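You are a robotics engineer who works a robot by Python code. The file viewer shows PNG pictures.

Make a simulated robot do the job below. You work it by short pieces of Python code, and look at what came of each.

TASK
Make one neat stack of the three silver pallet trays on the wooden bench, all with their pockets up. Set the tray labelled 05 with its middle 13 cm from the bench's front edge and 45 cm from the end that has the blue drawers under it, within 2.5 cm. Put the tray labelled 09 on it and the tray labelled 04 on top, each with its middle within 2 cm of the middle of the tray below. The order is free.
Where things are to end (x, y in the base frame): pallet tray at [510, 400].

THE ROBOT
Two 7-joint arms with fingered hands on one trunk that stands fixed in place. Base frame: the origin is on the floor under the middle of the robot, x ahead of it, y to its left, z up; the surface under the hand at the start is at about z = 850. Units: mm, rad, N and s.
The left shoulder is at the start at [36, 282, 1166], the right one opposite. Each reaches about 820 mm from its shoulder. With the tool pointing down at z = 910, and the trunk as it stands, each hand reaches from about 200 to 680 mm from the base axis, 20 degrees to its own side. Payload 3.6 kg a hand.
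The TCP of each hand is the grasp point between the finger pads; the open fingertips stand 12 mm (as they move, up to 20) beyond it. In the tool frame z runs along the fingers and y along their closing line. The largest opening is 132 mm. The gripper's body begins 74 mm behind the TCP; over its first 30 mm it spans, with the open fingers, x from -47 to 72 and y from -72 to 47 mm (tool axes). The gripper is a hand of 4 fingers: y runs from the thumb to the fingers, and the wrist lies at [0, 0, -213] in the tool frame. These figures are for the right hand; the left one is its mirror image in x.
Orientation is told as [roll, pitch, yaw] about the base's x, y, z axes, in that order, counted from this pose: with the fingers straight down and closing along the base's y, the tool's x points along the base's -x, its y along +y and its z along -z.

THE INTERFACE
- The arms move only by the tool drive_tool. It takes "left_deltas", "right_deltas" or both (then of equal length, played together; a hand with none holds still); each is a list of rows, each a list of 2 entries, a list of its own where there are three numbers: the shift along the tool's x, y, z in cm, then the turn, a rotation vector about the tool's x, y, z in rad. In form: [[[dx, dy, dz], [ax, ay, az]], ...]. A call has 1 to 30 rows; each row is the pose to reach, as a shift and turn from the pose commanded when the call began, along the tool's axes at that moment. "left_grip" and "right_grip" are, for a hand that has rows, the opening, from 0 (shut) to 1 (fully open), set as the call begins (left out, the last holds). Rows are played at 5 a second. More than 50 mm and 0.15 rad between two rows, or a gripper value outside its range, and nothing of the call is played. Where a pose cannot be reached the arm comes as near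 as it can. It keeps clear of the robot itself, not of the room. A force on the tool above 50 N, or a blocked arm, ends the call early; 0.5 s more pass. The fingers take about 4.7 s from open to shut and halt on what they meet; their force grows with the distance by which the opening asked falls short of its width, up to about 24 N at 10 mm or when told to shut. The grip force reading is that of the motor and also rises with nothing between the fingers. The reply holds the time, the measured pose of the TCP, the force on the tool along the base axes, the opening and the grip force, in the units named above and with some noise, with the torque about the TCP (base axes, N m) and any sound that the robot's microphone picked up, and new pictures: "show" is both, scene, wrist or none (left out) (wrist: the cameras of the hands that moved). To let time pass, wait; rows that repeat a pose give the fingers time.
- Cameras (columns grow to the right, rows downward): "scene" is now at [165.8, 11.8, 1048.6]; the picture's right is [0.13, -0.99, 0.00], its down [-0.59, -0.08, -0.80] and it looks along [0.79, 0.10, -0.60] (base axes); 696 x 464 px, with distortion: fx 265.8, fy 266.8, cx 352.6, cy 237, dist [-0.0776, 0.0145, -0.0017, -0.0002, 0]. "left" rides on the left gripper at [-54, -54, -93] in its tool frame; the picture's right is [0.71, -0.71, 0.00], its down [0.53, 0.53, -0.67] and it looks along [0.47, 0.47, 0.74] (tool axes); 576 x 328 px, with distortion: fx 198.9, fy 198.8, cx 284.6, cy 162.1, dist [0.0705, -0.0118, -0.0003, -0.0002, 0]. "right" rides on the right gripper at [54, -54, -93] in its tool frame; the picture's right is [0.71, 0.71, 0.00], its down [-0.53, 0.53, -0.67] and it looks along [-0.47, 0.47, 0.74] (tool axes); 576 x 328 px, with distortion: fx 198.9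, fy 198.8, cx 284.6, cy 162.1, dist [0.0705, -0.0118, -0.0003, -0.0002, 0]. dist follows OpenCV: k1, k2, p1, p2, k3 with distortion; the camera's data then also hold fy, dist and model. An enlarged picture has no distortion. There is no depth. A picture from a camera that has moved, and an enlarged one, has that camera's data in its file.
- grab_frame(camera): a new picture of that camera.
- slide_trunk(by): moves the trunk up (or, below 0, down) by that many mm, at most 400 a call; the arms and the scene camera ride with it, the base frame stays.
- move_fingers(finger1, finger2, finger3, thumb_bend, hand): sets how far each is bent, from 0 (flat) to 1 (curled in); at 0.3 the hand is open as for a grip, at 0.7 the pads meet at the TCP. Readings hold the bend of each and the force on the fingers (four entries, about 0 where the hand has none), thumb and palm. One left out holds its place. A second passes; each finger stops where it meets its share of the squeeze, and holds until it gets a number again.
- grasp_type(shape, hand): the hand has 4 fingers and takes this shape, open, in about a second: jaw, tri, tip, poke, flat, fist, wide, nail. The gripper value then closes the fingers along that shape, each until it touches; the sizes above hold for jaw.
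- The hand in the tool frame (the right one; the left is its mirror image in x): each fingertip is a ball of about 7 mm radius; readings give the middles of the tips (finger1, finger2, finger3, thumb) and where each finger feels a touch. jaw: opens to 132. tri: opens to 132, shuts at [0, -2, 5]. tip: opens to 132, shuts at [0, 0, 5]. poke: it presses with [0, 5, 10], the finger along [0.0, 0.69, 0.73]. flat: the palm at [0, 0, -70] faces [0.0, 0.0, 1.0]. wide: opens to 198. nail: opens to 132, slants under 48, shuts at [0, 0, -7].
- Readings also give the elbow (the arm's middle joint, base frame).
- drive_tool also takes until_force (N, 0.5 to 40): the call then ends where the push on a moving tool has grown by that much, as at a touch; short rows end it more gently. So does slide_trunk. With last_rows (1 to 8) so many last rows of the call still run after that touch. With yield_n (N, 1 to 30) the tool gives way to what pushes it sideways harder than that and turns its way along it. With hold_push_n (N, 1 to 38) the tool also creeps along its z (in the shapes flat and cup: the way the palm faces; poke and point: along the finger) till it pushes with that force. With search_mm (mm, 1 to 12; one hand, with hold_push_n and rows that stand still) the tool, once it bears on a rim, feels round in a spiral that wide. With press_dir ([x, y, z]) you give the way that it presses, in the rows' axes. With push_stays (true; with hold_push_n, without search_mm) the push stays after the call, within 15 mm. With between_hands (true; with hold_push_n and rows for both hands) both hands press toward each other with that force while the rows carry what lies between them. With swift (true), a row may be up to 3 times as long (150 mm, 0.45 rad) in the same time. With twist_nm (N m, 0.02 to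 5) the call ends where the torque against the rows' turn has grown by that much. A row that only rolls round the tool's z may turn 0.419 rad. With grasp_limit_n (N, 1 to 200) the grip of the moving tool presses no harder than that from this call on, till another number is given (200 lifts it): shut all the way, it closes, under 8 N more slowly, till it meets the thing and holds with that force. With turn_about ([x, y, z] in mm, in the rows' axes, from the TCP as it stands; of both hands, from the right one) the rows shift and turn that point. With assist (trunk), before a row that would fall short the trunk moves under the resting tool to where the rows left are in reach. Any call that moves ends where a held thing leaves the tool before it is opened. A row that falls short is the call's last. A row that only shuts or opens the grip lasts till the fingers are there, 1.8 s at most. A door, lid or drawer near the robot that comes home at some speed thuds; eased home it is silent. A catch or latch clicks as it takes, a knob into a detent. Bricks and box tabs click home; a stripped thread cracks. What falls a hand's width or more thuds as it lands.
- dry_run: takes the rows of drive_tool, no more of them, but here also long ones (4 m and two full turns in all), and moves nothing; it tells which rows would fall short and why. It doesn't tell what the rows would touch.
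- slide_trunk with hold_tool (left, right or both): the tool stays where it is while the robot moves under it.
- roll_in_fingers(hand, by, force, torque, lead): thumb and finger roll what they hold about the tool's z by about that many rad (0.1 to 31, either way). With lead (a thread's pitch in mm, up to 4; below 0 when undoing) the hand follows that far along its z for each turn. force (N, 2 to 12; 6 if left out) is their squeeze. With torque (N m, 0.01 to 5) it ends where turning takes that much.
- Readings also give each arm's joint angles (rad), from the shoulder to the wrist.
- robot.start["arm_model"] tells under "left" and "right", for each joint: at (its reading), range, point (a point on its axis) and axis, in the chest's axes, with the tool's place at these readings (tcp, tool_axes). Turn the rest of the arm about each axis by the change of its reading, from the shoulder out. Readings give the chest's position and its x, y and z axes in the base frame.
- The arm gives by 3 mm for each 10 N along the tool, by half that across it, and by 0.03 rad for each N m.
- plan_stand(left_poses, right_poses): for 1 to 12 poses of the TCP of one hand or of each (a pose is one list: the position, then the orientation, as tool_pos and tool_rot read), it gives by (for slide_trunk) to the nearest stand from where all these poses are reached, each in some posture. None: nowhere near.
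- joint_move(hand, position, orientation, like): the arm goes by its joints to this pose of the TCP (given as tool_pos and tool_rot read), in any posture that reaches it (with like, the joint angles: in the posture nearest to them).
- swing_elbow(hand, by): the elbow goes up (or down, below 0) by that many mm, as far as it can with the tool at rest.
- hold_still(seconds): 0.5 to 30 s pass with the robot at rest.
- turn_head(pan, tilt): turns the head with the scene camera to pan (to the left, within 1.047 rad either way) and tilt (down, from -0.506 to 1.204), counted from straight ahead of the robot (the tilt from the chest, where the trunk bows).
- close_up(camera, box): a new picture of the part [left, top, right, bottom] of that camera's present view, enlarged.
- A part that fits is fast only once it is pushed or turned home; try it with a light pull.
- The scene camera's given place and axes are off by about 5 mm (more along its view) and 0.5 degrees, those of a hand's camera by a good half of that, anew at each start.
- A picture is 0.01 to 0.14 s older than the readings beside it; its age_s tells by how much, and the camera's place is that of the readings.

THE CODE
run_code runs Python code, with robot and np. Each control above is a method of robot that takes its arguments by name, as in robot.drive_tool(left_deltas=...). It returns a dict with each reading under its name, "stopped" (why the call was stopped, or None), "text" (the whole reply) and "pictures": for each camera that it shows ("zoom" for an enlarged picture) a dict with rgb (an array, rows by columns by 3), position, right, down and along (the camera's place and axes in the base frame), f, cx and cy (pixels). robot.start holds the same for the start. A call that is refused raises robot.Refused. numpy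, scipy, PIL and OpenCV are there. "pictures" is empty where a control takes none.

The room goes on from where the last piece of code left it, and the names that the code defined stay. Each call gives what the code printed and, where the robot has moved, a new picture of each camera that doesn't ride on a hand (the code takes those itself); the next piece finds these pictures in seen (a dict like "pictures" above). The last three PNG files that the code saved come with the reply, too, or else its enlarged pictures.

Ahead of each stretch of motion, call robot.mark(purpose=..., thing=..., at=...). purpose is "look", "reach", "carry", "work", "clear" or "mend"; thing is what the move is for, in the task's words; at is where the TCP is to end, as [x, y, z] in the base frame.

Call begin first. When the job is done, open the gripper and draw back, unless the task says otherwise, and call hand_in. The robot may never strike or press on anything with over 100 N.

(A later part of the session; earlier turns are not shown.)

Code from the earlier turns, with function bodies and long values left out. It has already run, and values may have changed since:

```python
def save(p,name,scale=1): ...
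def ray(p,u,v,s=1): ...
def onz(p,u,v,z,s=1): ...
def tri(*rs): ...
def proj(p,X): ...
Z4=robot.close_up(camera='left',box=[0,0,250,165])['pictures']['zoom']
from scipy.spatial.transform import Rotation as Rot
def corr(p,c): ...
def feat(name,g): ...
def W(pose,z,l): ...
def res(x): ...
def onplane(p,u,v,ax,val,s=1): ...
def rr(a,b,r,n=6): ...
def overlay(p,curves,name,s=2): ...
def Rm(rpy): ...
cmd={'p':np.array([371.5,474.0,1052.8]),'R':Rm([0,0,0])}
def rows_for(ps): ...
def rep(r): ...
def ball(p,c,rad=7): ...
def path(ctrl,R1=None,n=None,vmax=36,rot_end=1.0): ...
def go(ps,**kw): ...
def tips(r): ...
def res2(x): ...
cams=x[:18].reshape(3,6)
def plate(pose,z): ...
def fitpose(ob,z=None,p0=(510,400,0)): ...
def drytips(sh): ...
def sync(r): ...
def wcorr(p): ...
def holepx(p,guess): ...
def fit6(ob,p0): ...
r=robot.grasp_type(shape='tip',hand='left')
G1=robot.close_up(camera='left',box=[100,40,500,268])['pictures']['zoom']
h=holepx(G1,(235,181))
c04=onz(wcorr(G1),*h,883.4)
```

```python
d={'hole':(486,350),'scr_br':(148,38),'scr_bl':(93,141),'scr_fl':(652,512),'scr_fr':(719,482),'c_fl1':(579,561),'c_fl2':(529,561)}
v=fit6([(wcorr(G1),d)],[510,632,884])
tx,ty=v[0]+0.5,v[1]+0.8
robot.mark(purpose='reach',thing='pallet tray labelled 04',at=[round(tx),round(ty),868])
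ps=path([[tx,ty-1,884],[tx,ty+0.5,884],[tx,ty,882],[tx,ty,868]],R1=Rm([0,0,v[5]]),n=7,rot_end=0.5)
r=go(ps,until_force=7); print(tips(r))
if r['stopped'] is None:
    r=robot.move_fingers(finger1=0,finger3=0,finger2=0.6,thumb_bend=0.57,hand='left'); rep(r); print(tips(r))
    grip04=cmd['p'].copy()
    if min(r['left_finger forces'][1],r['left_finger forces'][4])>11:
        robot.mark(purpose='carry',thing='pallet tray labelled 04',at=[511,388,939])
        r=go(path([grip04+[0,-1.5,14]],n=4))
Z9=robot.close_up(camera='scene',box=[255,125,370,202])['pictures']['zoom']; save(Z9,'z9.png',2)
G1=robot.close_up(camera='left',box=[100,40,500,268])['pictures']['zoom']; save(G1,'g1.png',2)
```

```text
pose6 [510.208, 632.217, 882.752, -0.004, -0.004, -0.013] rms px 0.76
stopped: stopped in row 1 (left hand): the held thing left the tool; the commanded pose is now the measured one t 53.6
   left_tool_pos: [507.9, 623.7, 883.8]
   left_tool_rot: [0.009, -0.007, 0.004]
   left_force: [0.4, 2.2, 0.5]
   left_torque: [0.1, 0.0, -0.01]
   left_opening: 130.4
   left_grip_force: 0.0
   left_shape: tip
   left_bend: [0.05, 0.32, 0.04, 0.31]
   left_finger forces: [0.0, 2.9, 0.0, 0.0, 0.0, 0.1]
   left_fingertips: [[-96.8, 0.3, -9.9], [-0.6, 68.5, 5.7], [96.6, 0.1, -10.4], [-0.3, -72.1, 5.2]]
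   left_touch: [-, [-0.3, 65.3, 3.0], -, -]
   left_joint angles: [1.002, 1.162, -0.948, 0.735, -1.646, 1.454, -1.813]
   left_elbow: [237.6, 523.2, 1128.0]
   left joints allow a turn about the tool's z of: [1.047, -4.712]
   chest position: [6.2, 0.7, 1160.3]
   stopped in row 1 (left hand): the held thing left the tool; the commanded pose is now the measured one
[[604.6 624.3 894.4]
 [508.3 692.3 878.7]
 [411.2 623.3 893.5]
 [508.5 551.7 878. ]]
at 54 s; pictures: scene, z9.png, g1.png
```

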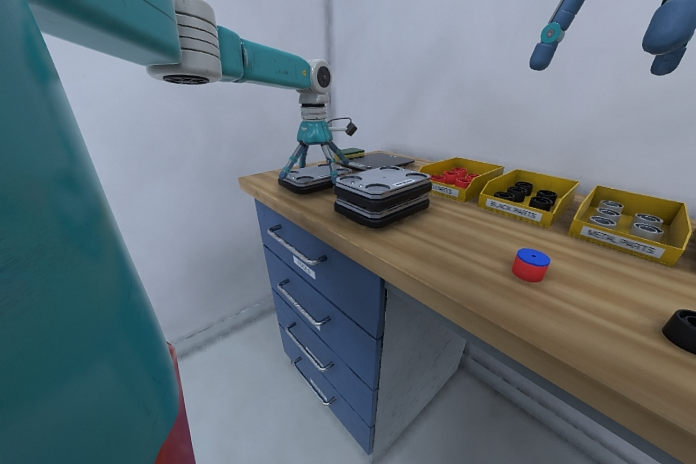

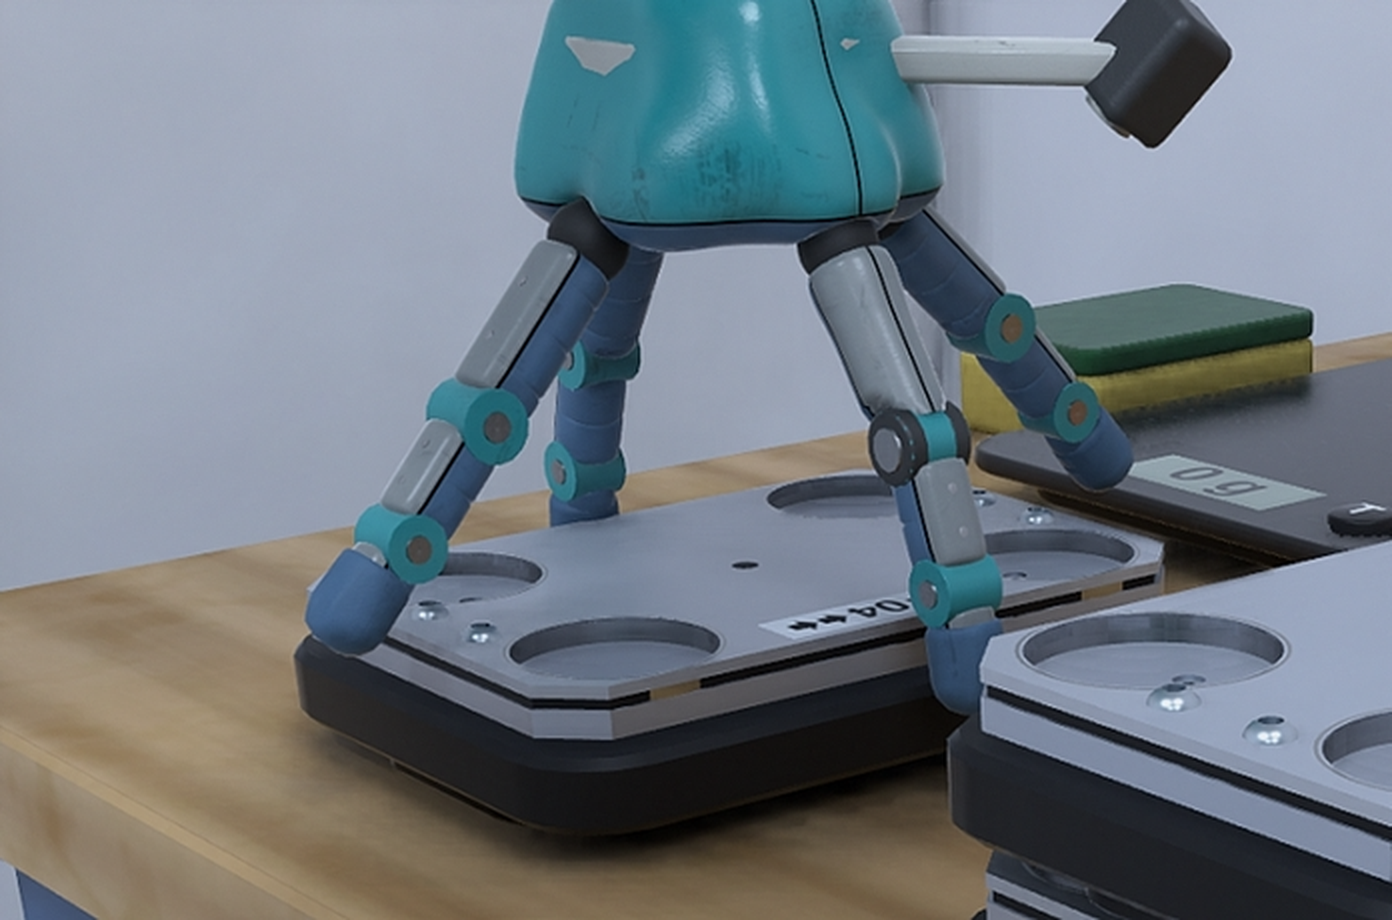

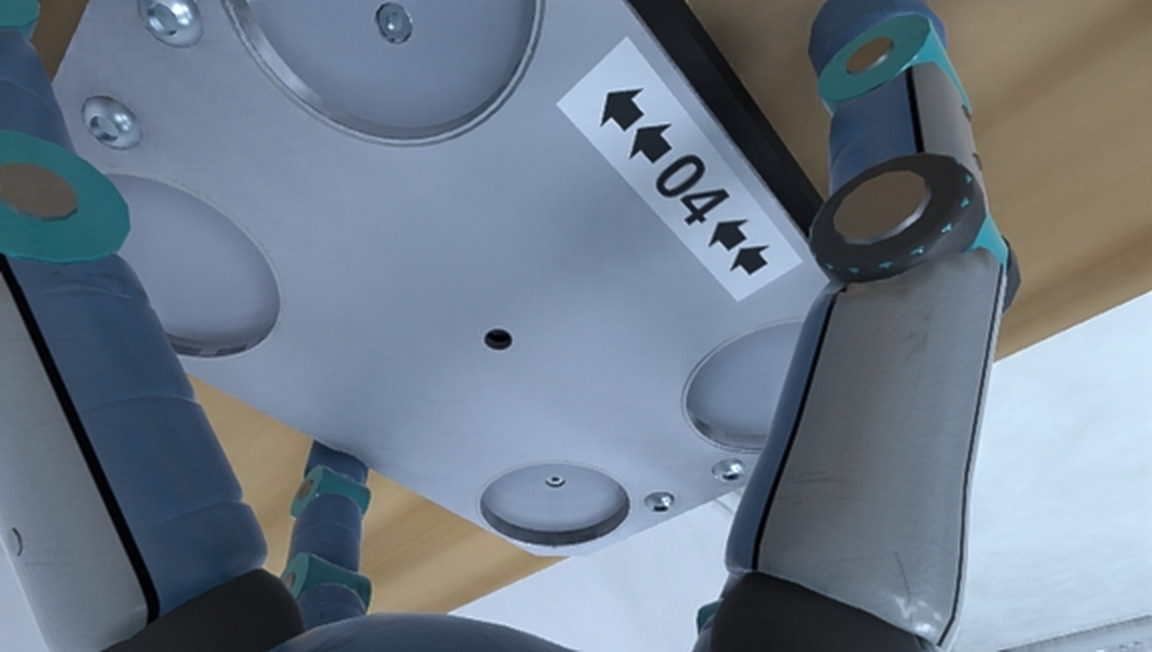

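```python
sync(r)
d={'hole':(498,339),'scr_br':(165,19),'scr_bl':(105,124),'scr_fl':(662,506),'scr_fr':(730,474),'c_fl1':(588,555),'c_fl2':(537,555)}
v=fit6([(wcorr(G1),d)],[510,630,884])
tx,ty=v[0]+0.3,v[1]+1.0
ps=path([[tx,ty-1,885],[tx,ty+0.5,885],[tx,ty,882],[tx,ty,868.3]],R1=Rm([0,0,v[5]]),n=7,rot_end=0.5)
r=go(ps,until_force=7,left_grip=1.0); print(tips(r))
G1=robot.close_up(camera='left',box=[100,40,500,268])['pictures']['zoom']; save(G1,'g1.png',2)
```

```text
cmd [508.6 622.8 882.4] [0.007, -0.0059, 0.004]
pose6 [510.454, 628.963, 883.014, 0.005, -0.004, -0.012] rms px 0.77
stopped: None t 55.3
   left_tool_pos: [510.2, 630.0, 868.9]
   left_tool_rot: [-0.002, 0.003, -0.012]
   left_force: [0.2, -0.7, 0.4]
   left_torque: [-0.03, 0.02, -0.01]
   left_opening: 131.1
   left_grip_force: 0.1
   left_shape: tip
   left_bend: [0.05, 0.3, 0.04, 0.31]
   left_finger forces: [0.0, 0.0, 0.2, 0.1, 0.1, 0.0]
   left_fingertips: [[-96.8, 0.3, -9.9], [-0.4, 73.0, 4.7], [96.6, 0.1, -10.4], [-0.3, -72.1, 5.2]]
   left_joint angles: [1.023, 1.098, -0.956, 0.588, -1.648, 1.442, -1.916]
   left_elbow: [248.8, 505.5, 1126.1]
   left joints allow a turn about the tool's z of: [1.047, -4.887]
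   chest position: [6.3, 0.6, 1160.4]
[[607.  629.2 878.5]
 [511.5 703.  864.1]
 [413.6 631.3 879.6]
 [509.6 557.9 863.8]]
at 55 s; pictures: scene, g1.png
```

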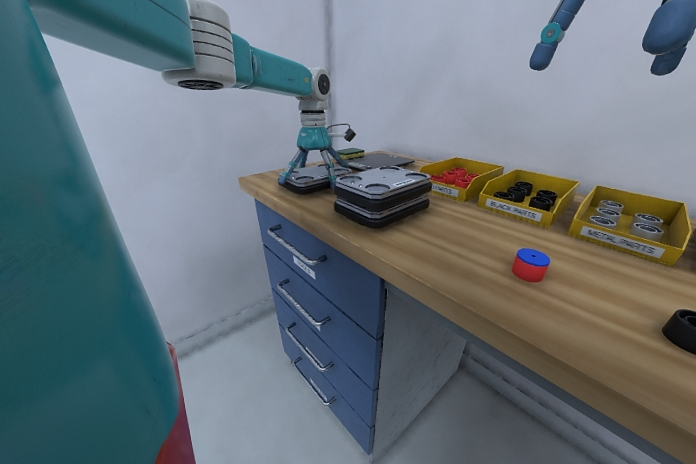

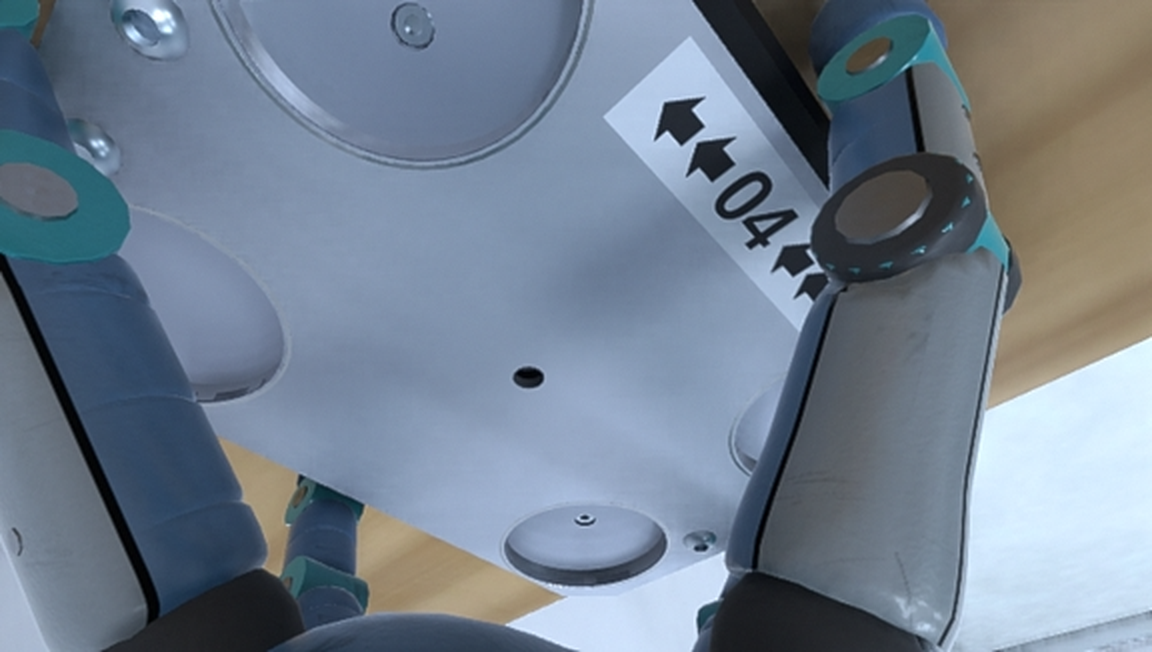

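```python
r=robot.move_fingers(finger1=0,finger3=0,finger2=0.6,thumb_bend=0.56,hand='left'); rep(r); print(tips(r))
grip04=cmd['p'].copy()
if r['stopped'] is None and min(r['left_finger forces'][1],r['left_finger forces'][4])>11:
    robot.mark(purpose='carry',thing='pallet tray labelled 04',at=[511,388,939])
    r=go(path([grip04+[0,-1.5,14]],n=4))
Z9=robot.close_up(camera='scene',box=[255,125,370,202])['pictures']['zoom']; save(Z9,'z9.png',2)
G1=robot.close_up(camera='left',box=[100,40,500,268])['pictures']['zoom']; save(G1,'g1.png',2)
```

```text
stopped: None t 56.4
   left_tool_pos: [511.4, 627.6, 871.7]
   left_tool_rot: [-0.013, 0.002, -0.013]
   left_force: [-0.6, -3.2, 3.6]
   left_mean force: [-0.17, -2.08, 1.99]
   left_torque: [-0.34, 0.04, -0.03]
   left_opening: 102.6
   left_grip_force: 14.9
   left_shape: fingers
   left_bend: [0.0, 0.28, 0.0, 0.31]
   left_finger forces: [0.0, 13.5, 0.1, 0.0, 17.2, 0.0]
   left_fingertips: [[-99.1, -0.3, -11.8], [-0.8, 75.1, 4.3], [99.7, -0.4, -13.5], [0.3, -60.3, 10.0]]
   left_touch: [-, [-1.0, 70.4, -4.5], -, [0.2, -55.6, 1.3]]
   left_joint angles: [1.025, 1.096, -0.951, 0.581, -1.641, 1.449, -1.923]
   left_elbow: [248.8, 505.5, 1126.1]
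   chest position: [6.0, -1.1, 1161.4]
[[610.5 626.2 883.3]
 [513.2 702.6 866.4]
 [411.7 628.7 885.4]
 [510.3 567.2 862.5]]
stopped: None t 57.8
   left_tool_pos: [510.0, 629.0, 881.6]
   left_tool_rot: [-0.001, 0.003, -0.01]
   left_force: [-0.8, 0.1, -5.5]
   left_torque: [-0.07, 0.04, -0.02]
   left_opening: 101.2
   left_grip_force: 15.7
   left_shape: fingers
   left_bend: [0.0, 0.25, 0.0, 0.3]
   left_finger forces: [0.0, 15.2, 0.0, 0.0, 15.9, 0.1]
   left_fingertips: [[-99.1, -0.3, -11.8], [0.0, 77.4, 2.0], [99.7, -0.4, -13.5], [-0.4, -56.9, 10.6]]
   left_touch: [-, [-0.1, 72.3, -3.5], -, [0.0, -53.1, 3.1]]
   left_joint angles: [1.028, 1.127, -0.953, 0.637, -1.642, 1.466, -1.89]
   left_elbow: [244.7, 515.7, 1130.9]
   left joints allow a turn about the tool's z of: [1.047, -4.887]
   chest position: [7.0, 1.1, 1162.1]
at 58 s; pictures: scene, z9.png, g1.png
```

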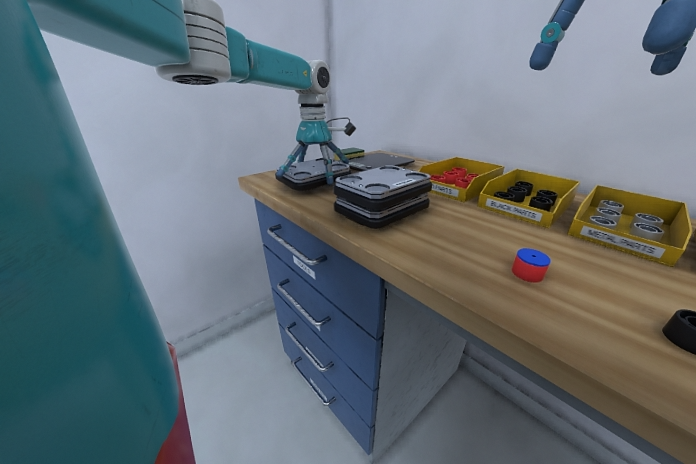

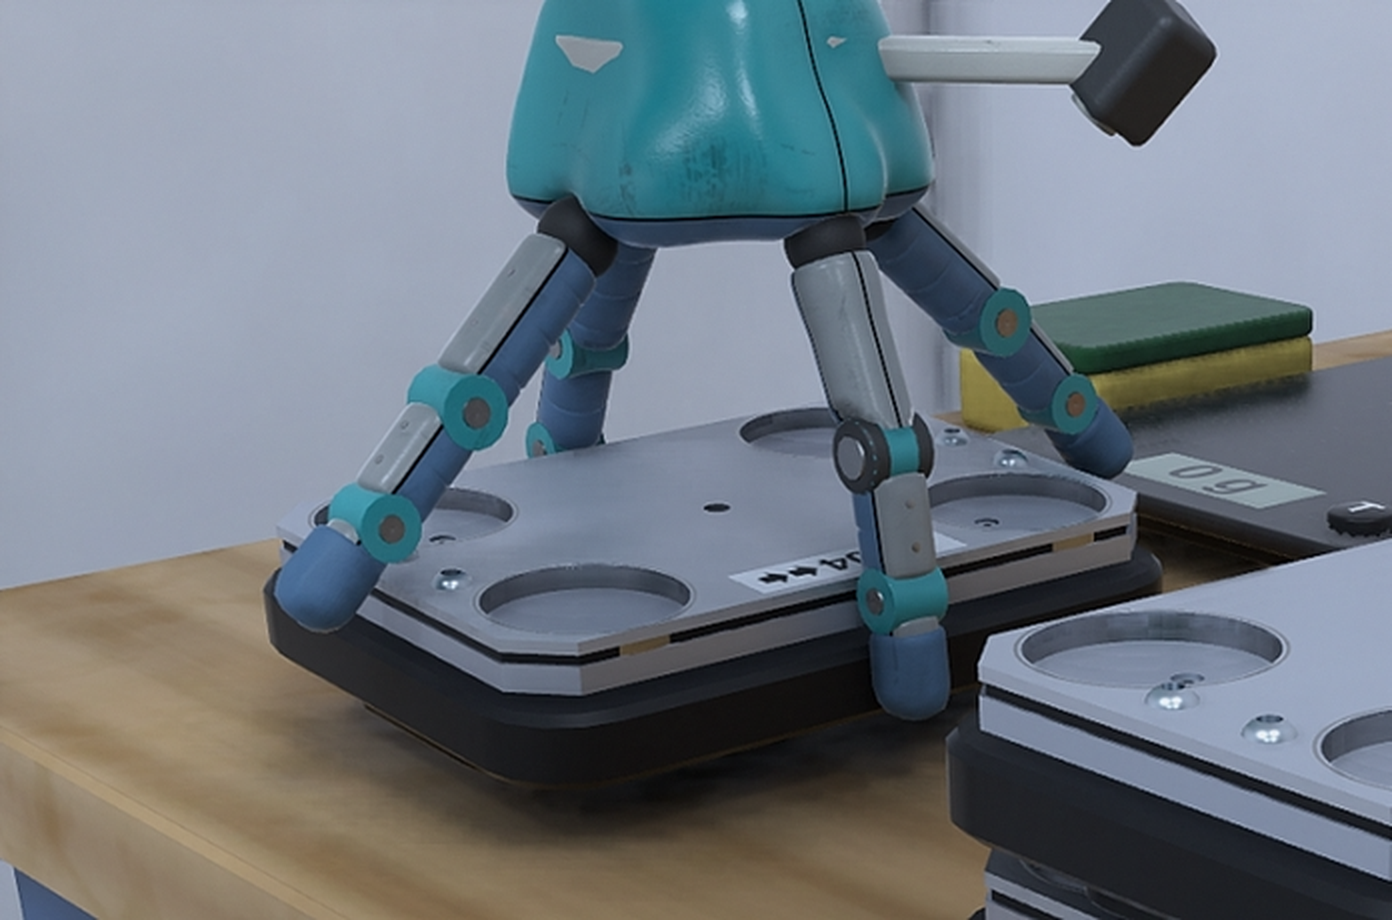

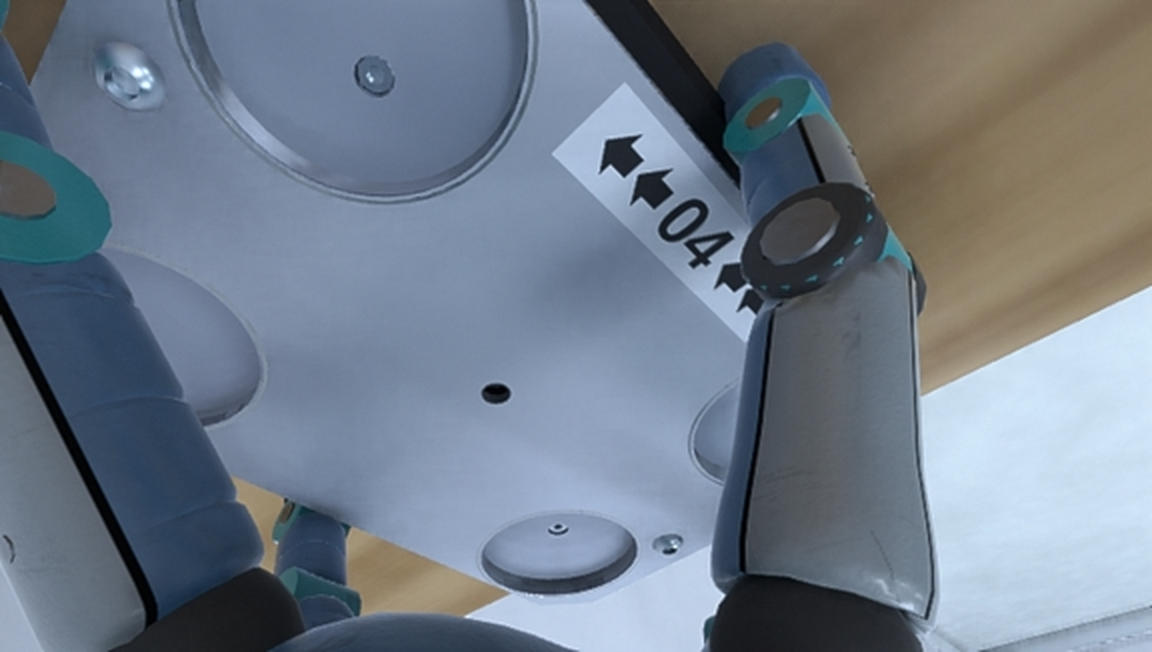

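```python
dw={'hole':(496,393),'scr_br':(119,81),'scr_fl':(670,547),'c_fl1':(595,602),'c_fl2':(540,602)}
ds={'hole':(717,507),'scr_fr':(452,573),'scr_bl':(953,429),'scr_br':(1012,451),'c_fr1':(499,638),'c_fr2':(581,639),'c_br1':(1131,512),'c_br2':(1135,493),'c_fl1':(276,524)}
v=fit6([(wcorr(G1),dw),(corr(Z9,cams[0]),ds)],[510,638,895]); fit6([(corr(Z9,cams[0]),ds)],[510,638,895])
assert np.linalg.norm(v[3:])<0.1
dR=Rot.from_rotvec(v[3:]).inv().as_matrix()
R1=dR@cmd['R']; off=dR@(cmd['p']-v[:3])
tgt=np.array([510.3,397.7,919.2+34.4+11])+off
p0=cmd['p'].copy()
ps=path([p0+[0,-5,70],p0+[0,-25,100],tgt+[0,90,14],tgt+[0,0,16],tgt],R1=R1,n=18)
print(np.array([p for p,_ in ps]))
d=robot.dry_run(left_deltas=rows_for(ps))['text']; assert 'every row' in d,d
assert all(p[2]>tgt[2]-1 for p,_ in ps if p[1]<545)
robot.mark(purpose='carry',thing='pallet tray labelled 04',at=(tgt-[0,0,12]).round(1).tolist())
r=go(ps)
Z8=robot.close_up(camera='scene',box=[305,120,470,230])['pictures']['zoom']; save(Z8,'z8.png',2)
G1=robot.close_up(camera='left',box=[100,40,500,268])['pictures']['zoom']; save(G1,'g1.png',2)
```

```text
pose6 [509.39, 636.799, 895.171, 0.05, -0.015, -0.008] rms px 1.5
pose6 [509.725, 636.299, 895.263, 0.053, -0.014, -0.012] rms px 0.91
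[[510.8 628.3 884.5]
 [510.8 627.7 891.1]
 [510.8 626.3 901.7]
 [510.8 622.9 915.9]
 [510.8 615.2 932.1]
 [510.8 600.6 946.8]
 [510.9 580.  957. ]
 [511.  556.2 963. ]
 [511.1 531.1 966.1]
 [511.2 505.8 967.3]
 [511.3 481.2 967.3]
 [511.4 458.2 966.4]
 [511.5 437.4 965. ]
 [511.5 419.5 963.1]
 [511.5 405.2 960.7]
 [511.5 394.8 957.8]
 [511.5 389.4 954.2]
 [511.5 388.7 952.1]]
stopped: None t 61.7
   left_tool_pos: [512.6, 390.0, 952.2]
   left_tool_rot: [-0.051, 0.019, -0.009]
   left_force: [-0.1, -1.3, -6.4]
   left_torque: [-0.03, 0.01, 0.02]
   left_opening: 101.5
   left_grip_force: 15.3
   left_shape: fingers
   left_bend: [0.0, 0.25, 0.0, 0.3]
   left_finger forces: [0.0, 15.3, 0.0, 0.0, 15.8, 0.0]
   left_fingertips: [[-99.1, -0.3, -11.8], [0.0, 77.4, 2.0], [99.7, -0.4, -13.5], [-0.4, -56.9, 10.6]]
   left_touch: [-, [0.6, 73.8, -4.5], -, [0.2, -52.5, 1.8]]
   left_joint angles: [1.103, 1.154, -0.932, 1.457, -1.6, 1.625, -1.068]
   left_elbow: [248.6, 515.5, 1152.6]
   left joints allow a turn about the tool's z of: [1.92, -4.014]
   chest position: [7.1, 1.1, 1162.1]
at 62 s; pictures: scene, z8.png, g1.png
```

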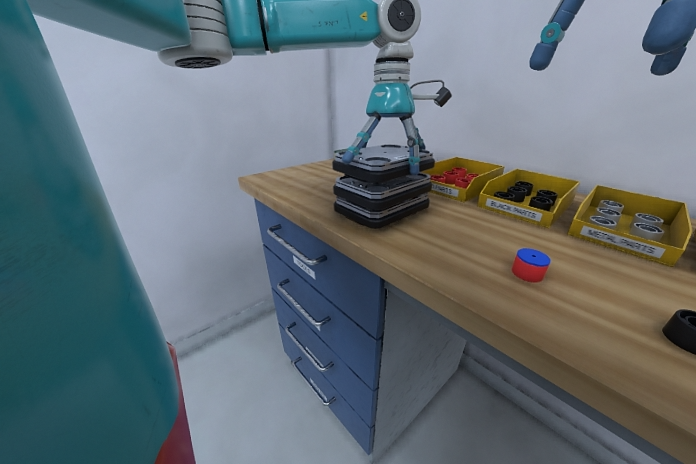

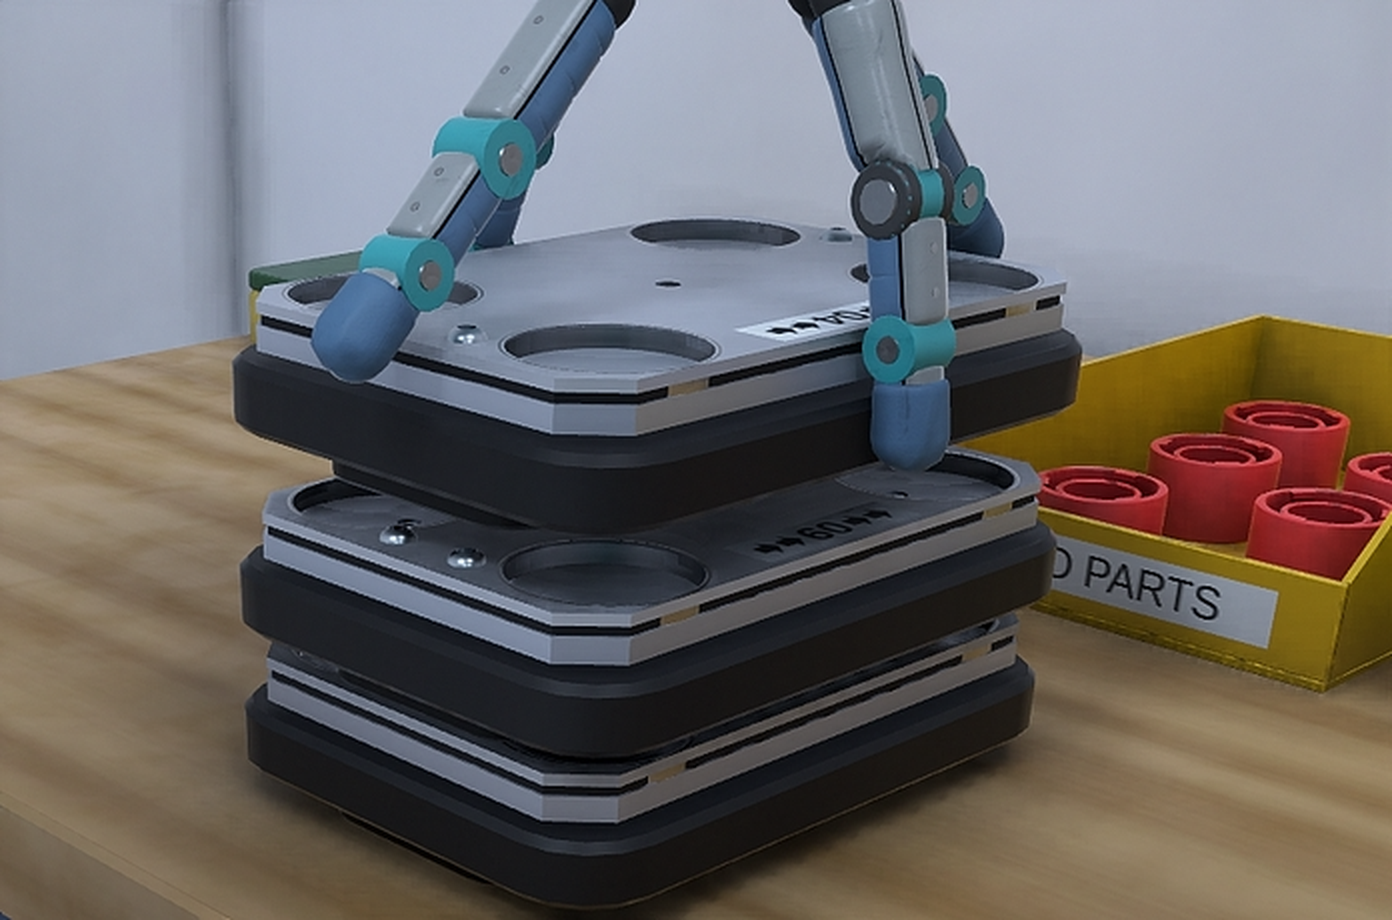

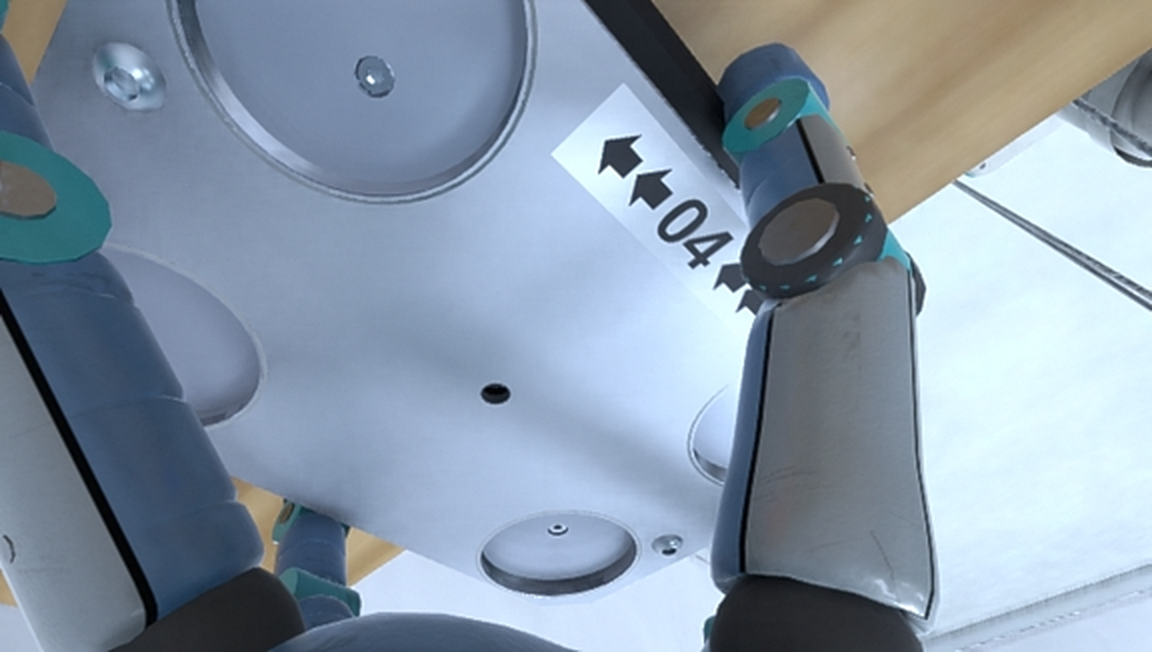

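```python
ds={'hole':(668,284),'scr_fr':(465,329),'scr_bl':(838,229),'c_fr1':(554,379),'c_fr2':(639,380),'c_br1':(1066,283),'c_br2':(1052,268),'c_fl1':(257,300),'c_fl2':(267,284)}
dw={'hole':(495,393),'scr_br':(118,81),'scr_fl':(670,547),'c_fl1':(595,602),'c_fl2':(540,602)}
Z8c=corr(Z8,cams[0])
v=fit6([(wcorr(G1),dw),(Z8c,ds)],[510,398,965])
P09=fitpose([(Z8c,{'scr_fl':(398,527),'scr_fr':(466,550),'c_fr1':(551,612),'c_fr2':(632,614),'c_br1':(1041,479),'c_fl1':(262,511)})],919.2)
dl=np.array([P09[0]-v[0],P09[1]-v[1],0]); print(dl); assert np.linalg.norm(dl)<6
p0=cmd['p'].copy(); end=p0+dl-[0,0,v[2]-953.6+2.0]
ps=path([p0+dl-[0,0,3],p0+dl-[0,0,5],end],n=7)+[(end,cmd['R'])]*2
r=go(ps,until_force=12)
Z8=robot.close_up(camera='scene',box=[305,120,470,230])['pictures']['zoom']; save(Z8,'z8.png',2)
```

```text
pose6 [512.165, 399.418, 964.189, 0.003, 0.0, -0.009] rms px 1.14
pose [511.053, 398.115, -0.0] rms px 0.46
[-1.1 -1.3  0. ]
stopped: None t 63.7
   left_tool_pos: [510.7, 387.0, 940.9]
   left_tool_rot: [-0.053, 0.018, -0.009]
   left_force: [-0.1, -1.3, -1.3]
   left_mean force: [-0.4, -1.01, -0.87]
   left_torque: [-0.14, 0.0, -0.01]
   left_opening: 101.5
   left_grip_force: 15.4
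   left_shape: fingers
   left_bend: [0.0, 0.25, 0.0, 0.3]
   left_finger forces: [0.0, 14.8, 0.0, 0.1, 16.2, 0.1]
   left_fingertips: [[-99.1, -0.3, -11.8], [0.0, 77.4, 2.0], [99.7, -0.4, -13.5], [-0.4, -56.9, 10.6]]
   left_touch: [-, [-0.1, 73.5, -5.0], -, [-0.3, -53.3, 2.3]]
   left_joint angles: [1.082, 1.15, -0.937, 1.466, -1.609, 1.602, -1.063]
   left_elbow: [248.1, 514.9, 1147.2]
   left joints allow a turn about the tool's z of: [1.92, -4.014]
   chest position: [6.6, 0.6, 1162.2]
at 64 s; pictures: scene, z8.png
```

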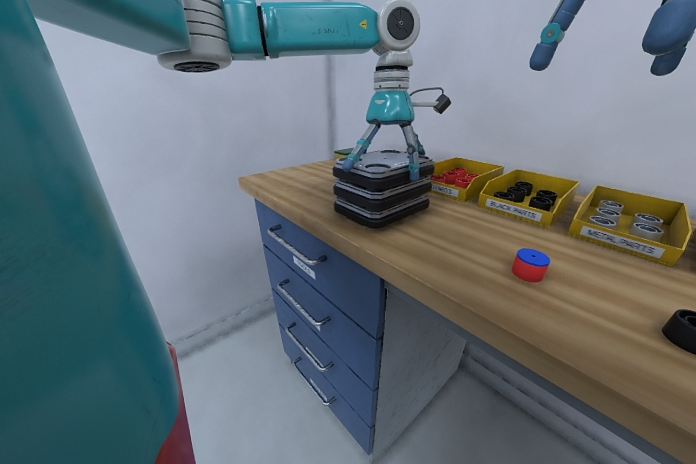

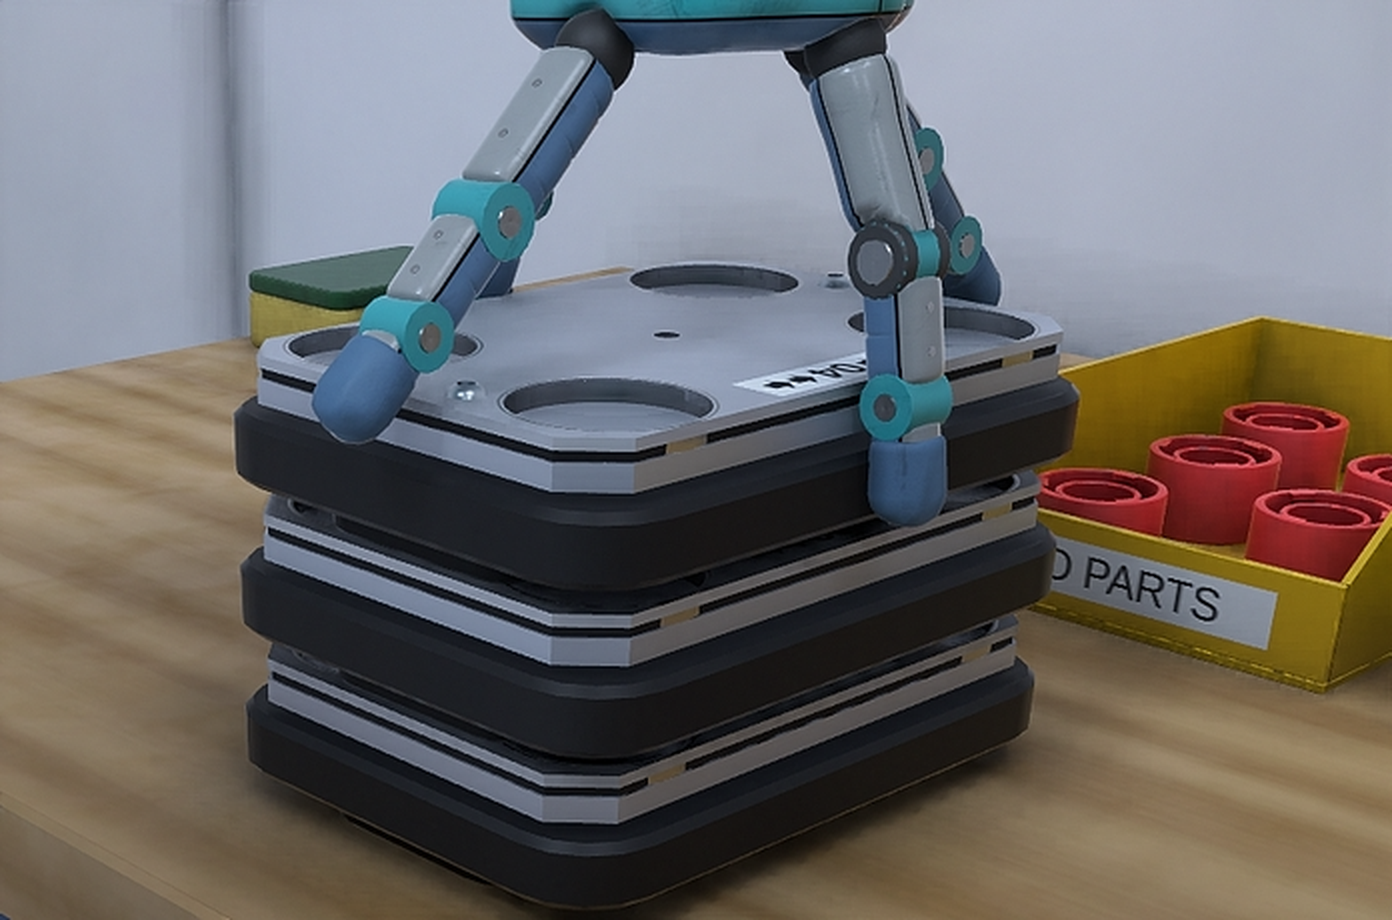

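```python
robot.mark(purpose='clear',thing='pallet tray labelled 04',at=[450,430,1060])
r=robot.move_fingers(finger2=0.2,thumb_bend=0.32,hand='left'); rep(r)
if max(r['left_finger forces'])<1.5:
    p0=cmd['p'].copy()
    ps=path([p0+[0,0,60],p0+[0,0,100],[450,430,1060]],R1=Rm([0,0,0]),n=8)
    d=robot.dry_run(left_deltas=rows_for(ps))['text']; assert 'every row' in d,d
    r=go(ps)
Z8=robot.close_up(camera='scene',box=[310,135,460,235])['pictures']['zoom']; save(Z8,'z8.png',2)
Z9=robot.close_up(camera='scene',box=[225,130,465,290])['pictures']['zoom']; save(Z9,'z9.png',2)
Z10=robot.close_up(camera='right',box=[300,160,480,263])['pictures']['zoom']; save(Z10,'z10.png',2)
```

```text
stopped: None t 64.8
   left_tool_pos: [509.8, 387.3, 939.8]
   left_tool_rot: [-0.049, 0.018, -0.007]
   left_force: [1.2, -0.7, 0.3]
   left_mean force: [-0.02, -0.26, 0.22]
   left_torque: [-0.04, -0.02, -0.01]
   left_opening: 107.3
   left_grip_force: 0.1
   left_shape: fingers
   left_bend: [0.0, 0.2, 0.0, 0.32]
   left_finger forces: [0.1, 0.0, 0.1, 0.0, 0.0, 0.1]
   left_fingertips: [[-99.1, -0.3, -11.8], [0.0, 82.9, -1.3], [99.7, -0.4, -13.5], [-0.2, -69.6, 5.2]]
   left_joint angles: [1.082, 1.147, -0.941, 1.464, -1.614, 1.6, -1.061]
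   left_elbow: [246.8, 514.5, 1145.8]
   chest position: [6.5, 0.7, 1162.2]
stopped: None t 66.9
   left_tool_pos: [450.8, 430.2, 1059.5]
   left_tool_rot: [-0.005, 0.001, 0.001]
   left_force: [-0.7, 0.0, 0.0]
   left_torque: [0.02, 0.0, 0.0]
   left_opening: 107.2
   left_grip_force: 0.1
   left_shape: fingers
   left_bend: [0.0, 0.2, 0.0, 0.31]
   left_finger forces: [0.0, 0.0, 0.0, 0.1, 0.0, 0.1]
   left_fingertips: [[-99.1, -0.3, -11.8], [0.0, 82.9, -1.3], [99.7, -0.4, -13.5], [-0.2, -69.6, 5.2]]
   left_joint angles: [1.162, 1.421, -0.824, 1.676, -1.447, 1.789, -1.025]
   left_elbow: [194.7, 548.7, 1211.5]
   left joints allow a turn about the tool's z of: [1.92, -4.014]
   chest position: [6.5, 0.7, 1162.2]
at 67 s; pictures: scene, z8.png, z9.png, z10.png
```

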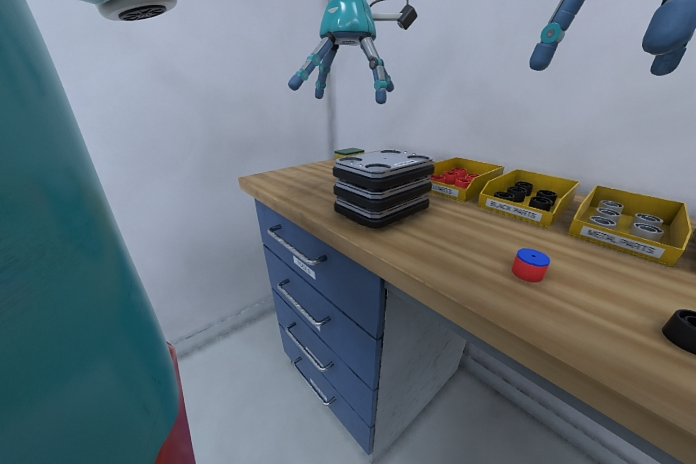

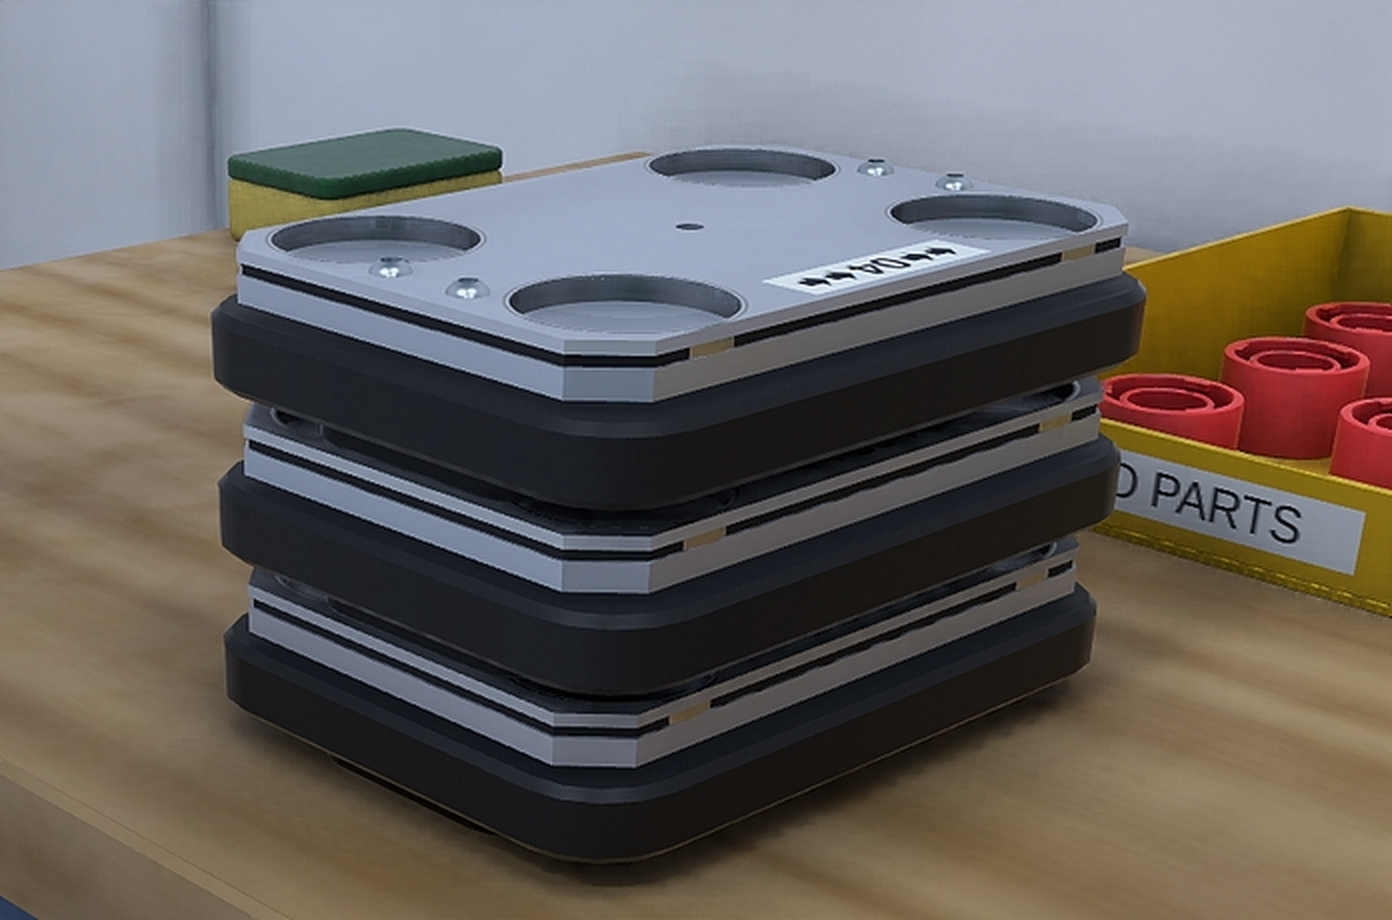

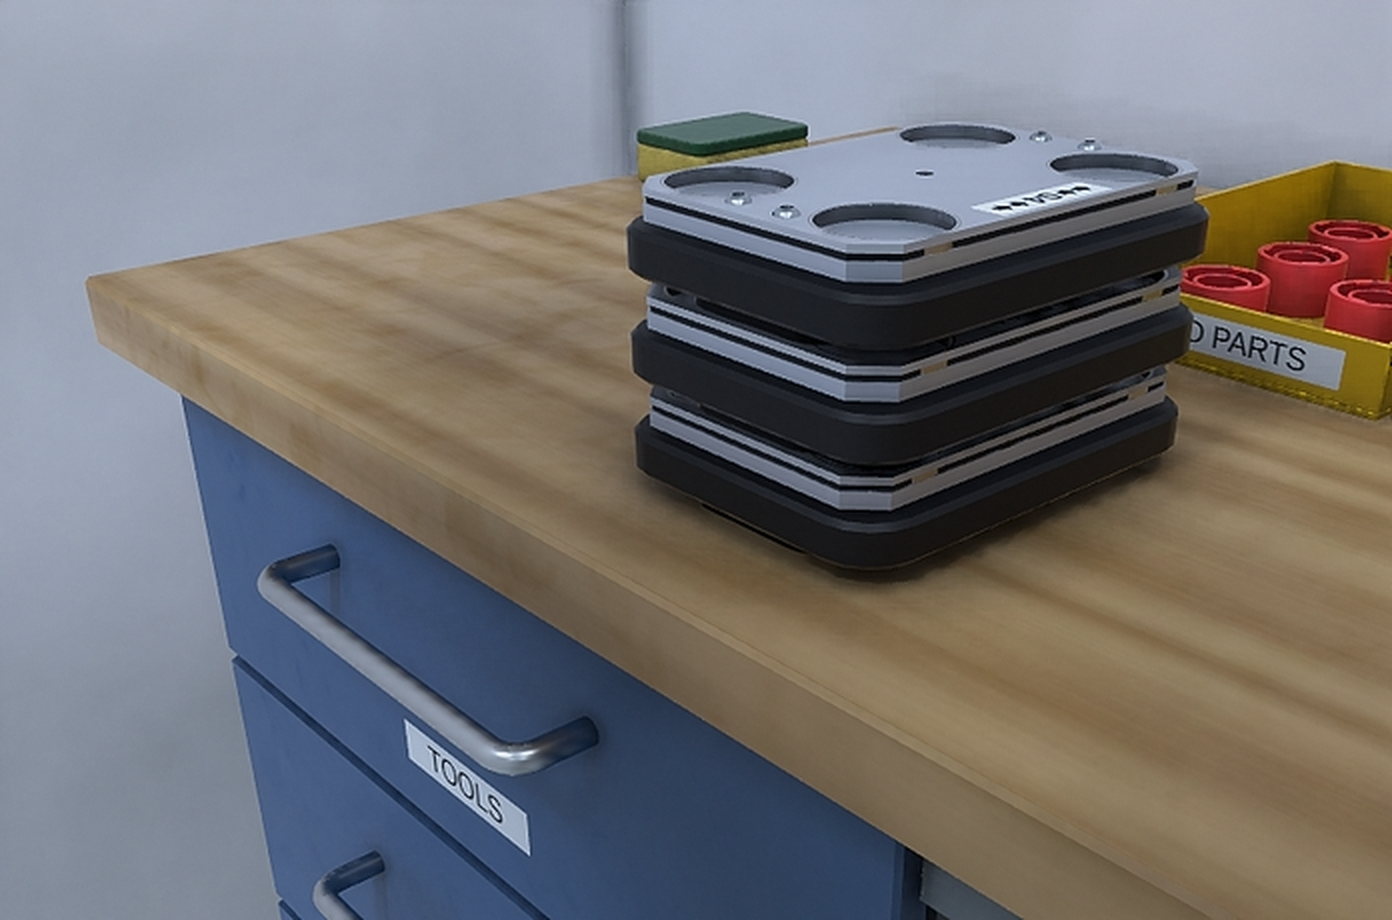

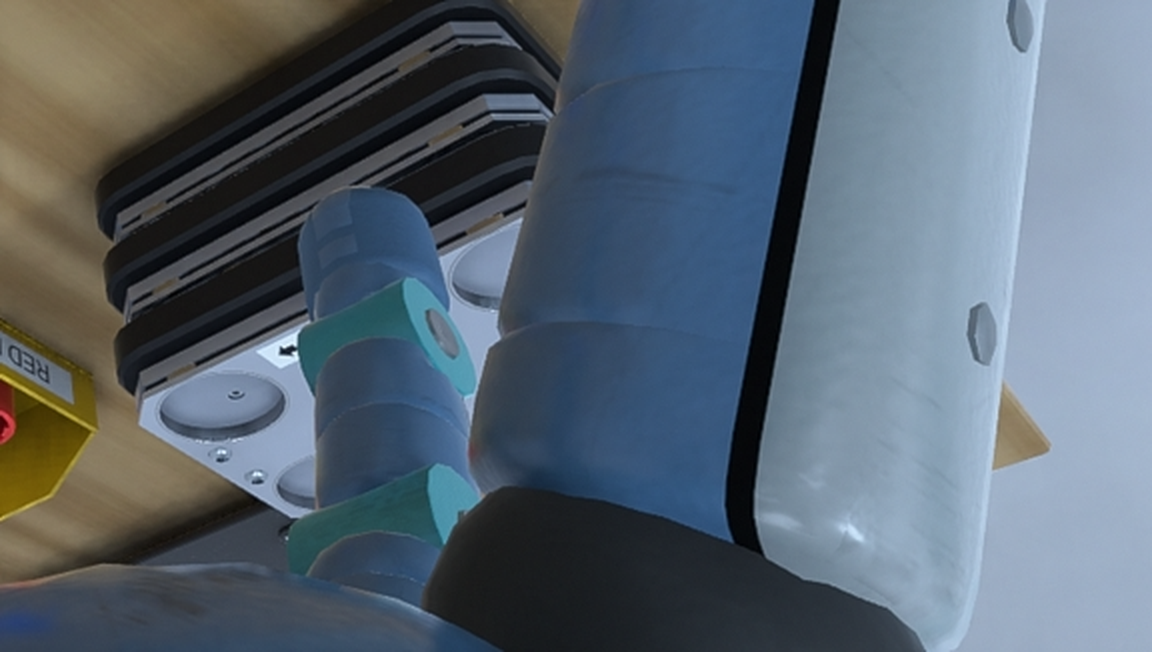

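```python
Z8c=corr(Z8,cams[0]);Z9c=corr(Z9,cams[0])
a=fitpose([(Z8c,{'c_fr1':(555,713),'c_fr2':(640,715),'c_br1':(1079,546),'c_fl1':(248,585)})])
b=fitpose([(Z8c,{'c_fr1':(562,535),'c_fr2':(651,537),'c_br1':(1102,387),'c_fl1':(243,423)})])
c=fitpose([(Z8c,{'hole':(689,227),'c_fr1':(564,340),'c_fr2':(657,341),'c_br1':(1128,223),'c_br2':(1112,205),'c_fl1':(236,249),'c_fl2':(248,230)})])
zb=a[3]-(c[3]-a[3])/2
Z4c=corr(Z4,cams[2])
fe=onz(Z9c,900,752,zb,2); en=onz(Z4c,440,628,zb,2)
print(zb,fe,en,onz(Z9c,88,280,zb,2),'from front',a[0]-fe[0],'from end',en[1]-a[1],np.linalg.norm(b[:2]-a[:2]),np.linalg.norm(c[:2]-b[:2]))
```

```text
pose [510.403, 398.138, -0.001, 884.699] rms px 0.23
pose [509.533, 397.219, 0.003, 919.781] rms px 0.34
pose [510.024, 397.436, -0.008, 954.324] rms px 0.42
849.8860313196026 [374.7 275.1 849.9] [484.  843.7 849.9] [381.5 839.1 849.9] from front 135.66831116058415 from end 445.5707075149609 1.2655971700364568 0.5365078648378564
at 67 s; pictures: none, as the robot has not moved
```

Request:
hand_in()

```text
Handed in.
```

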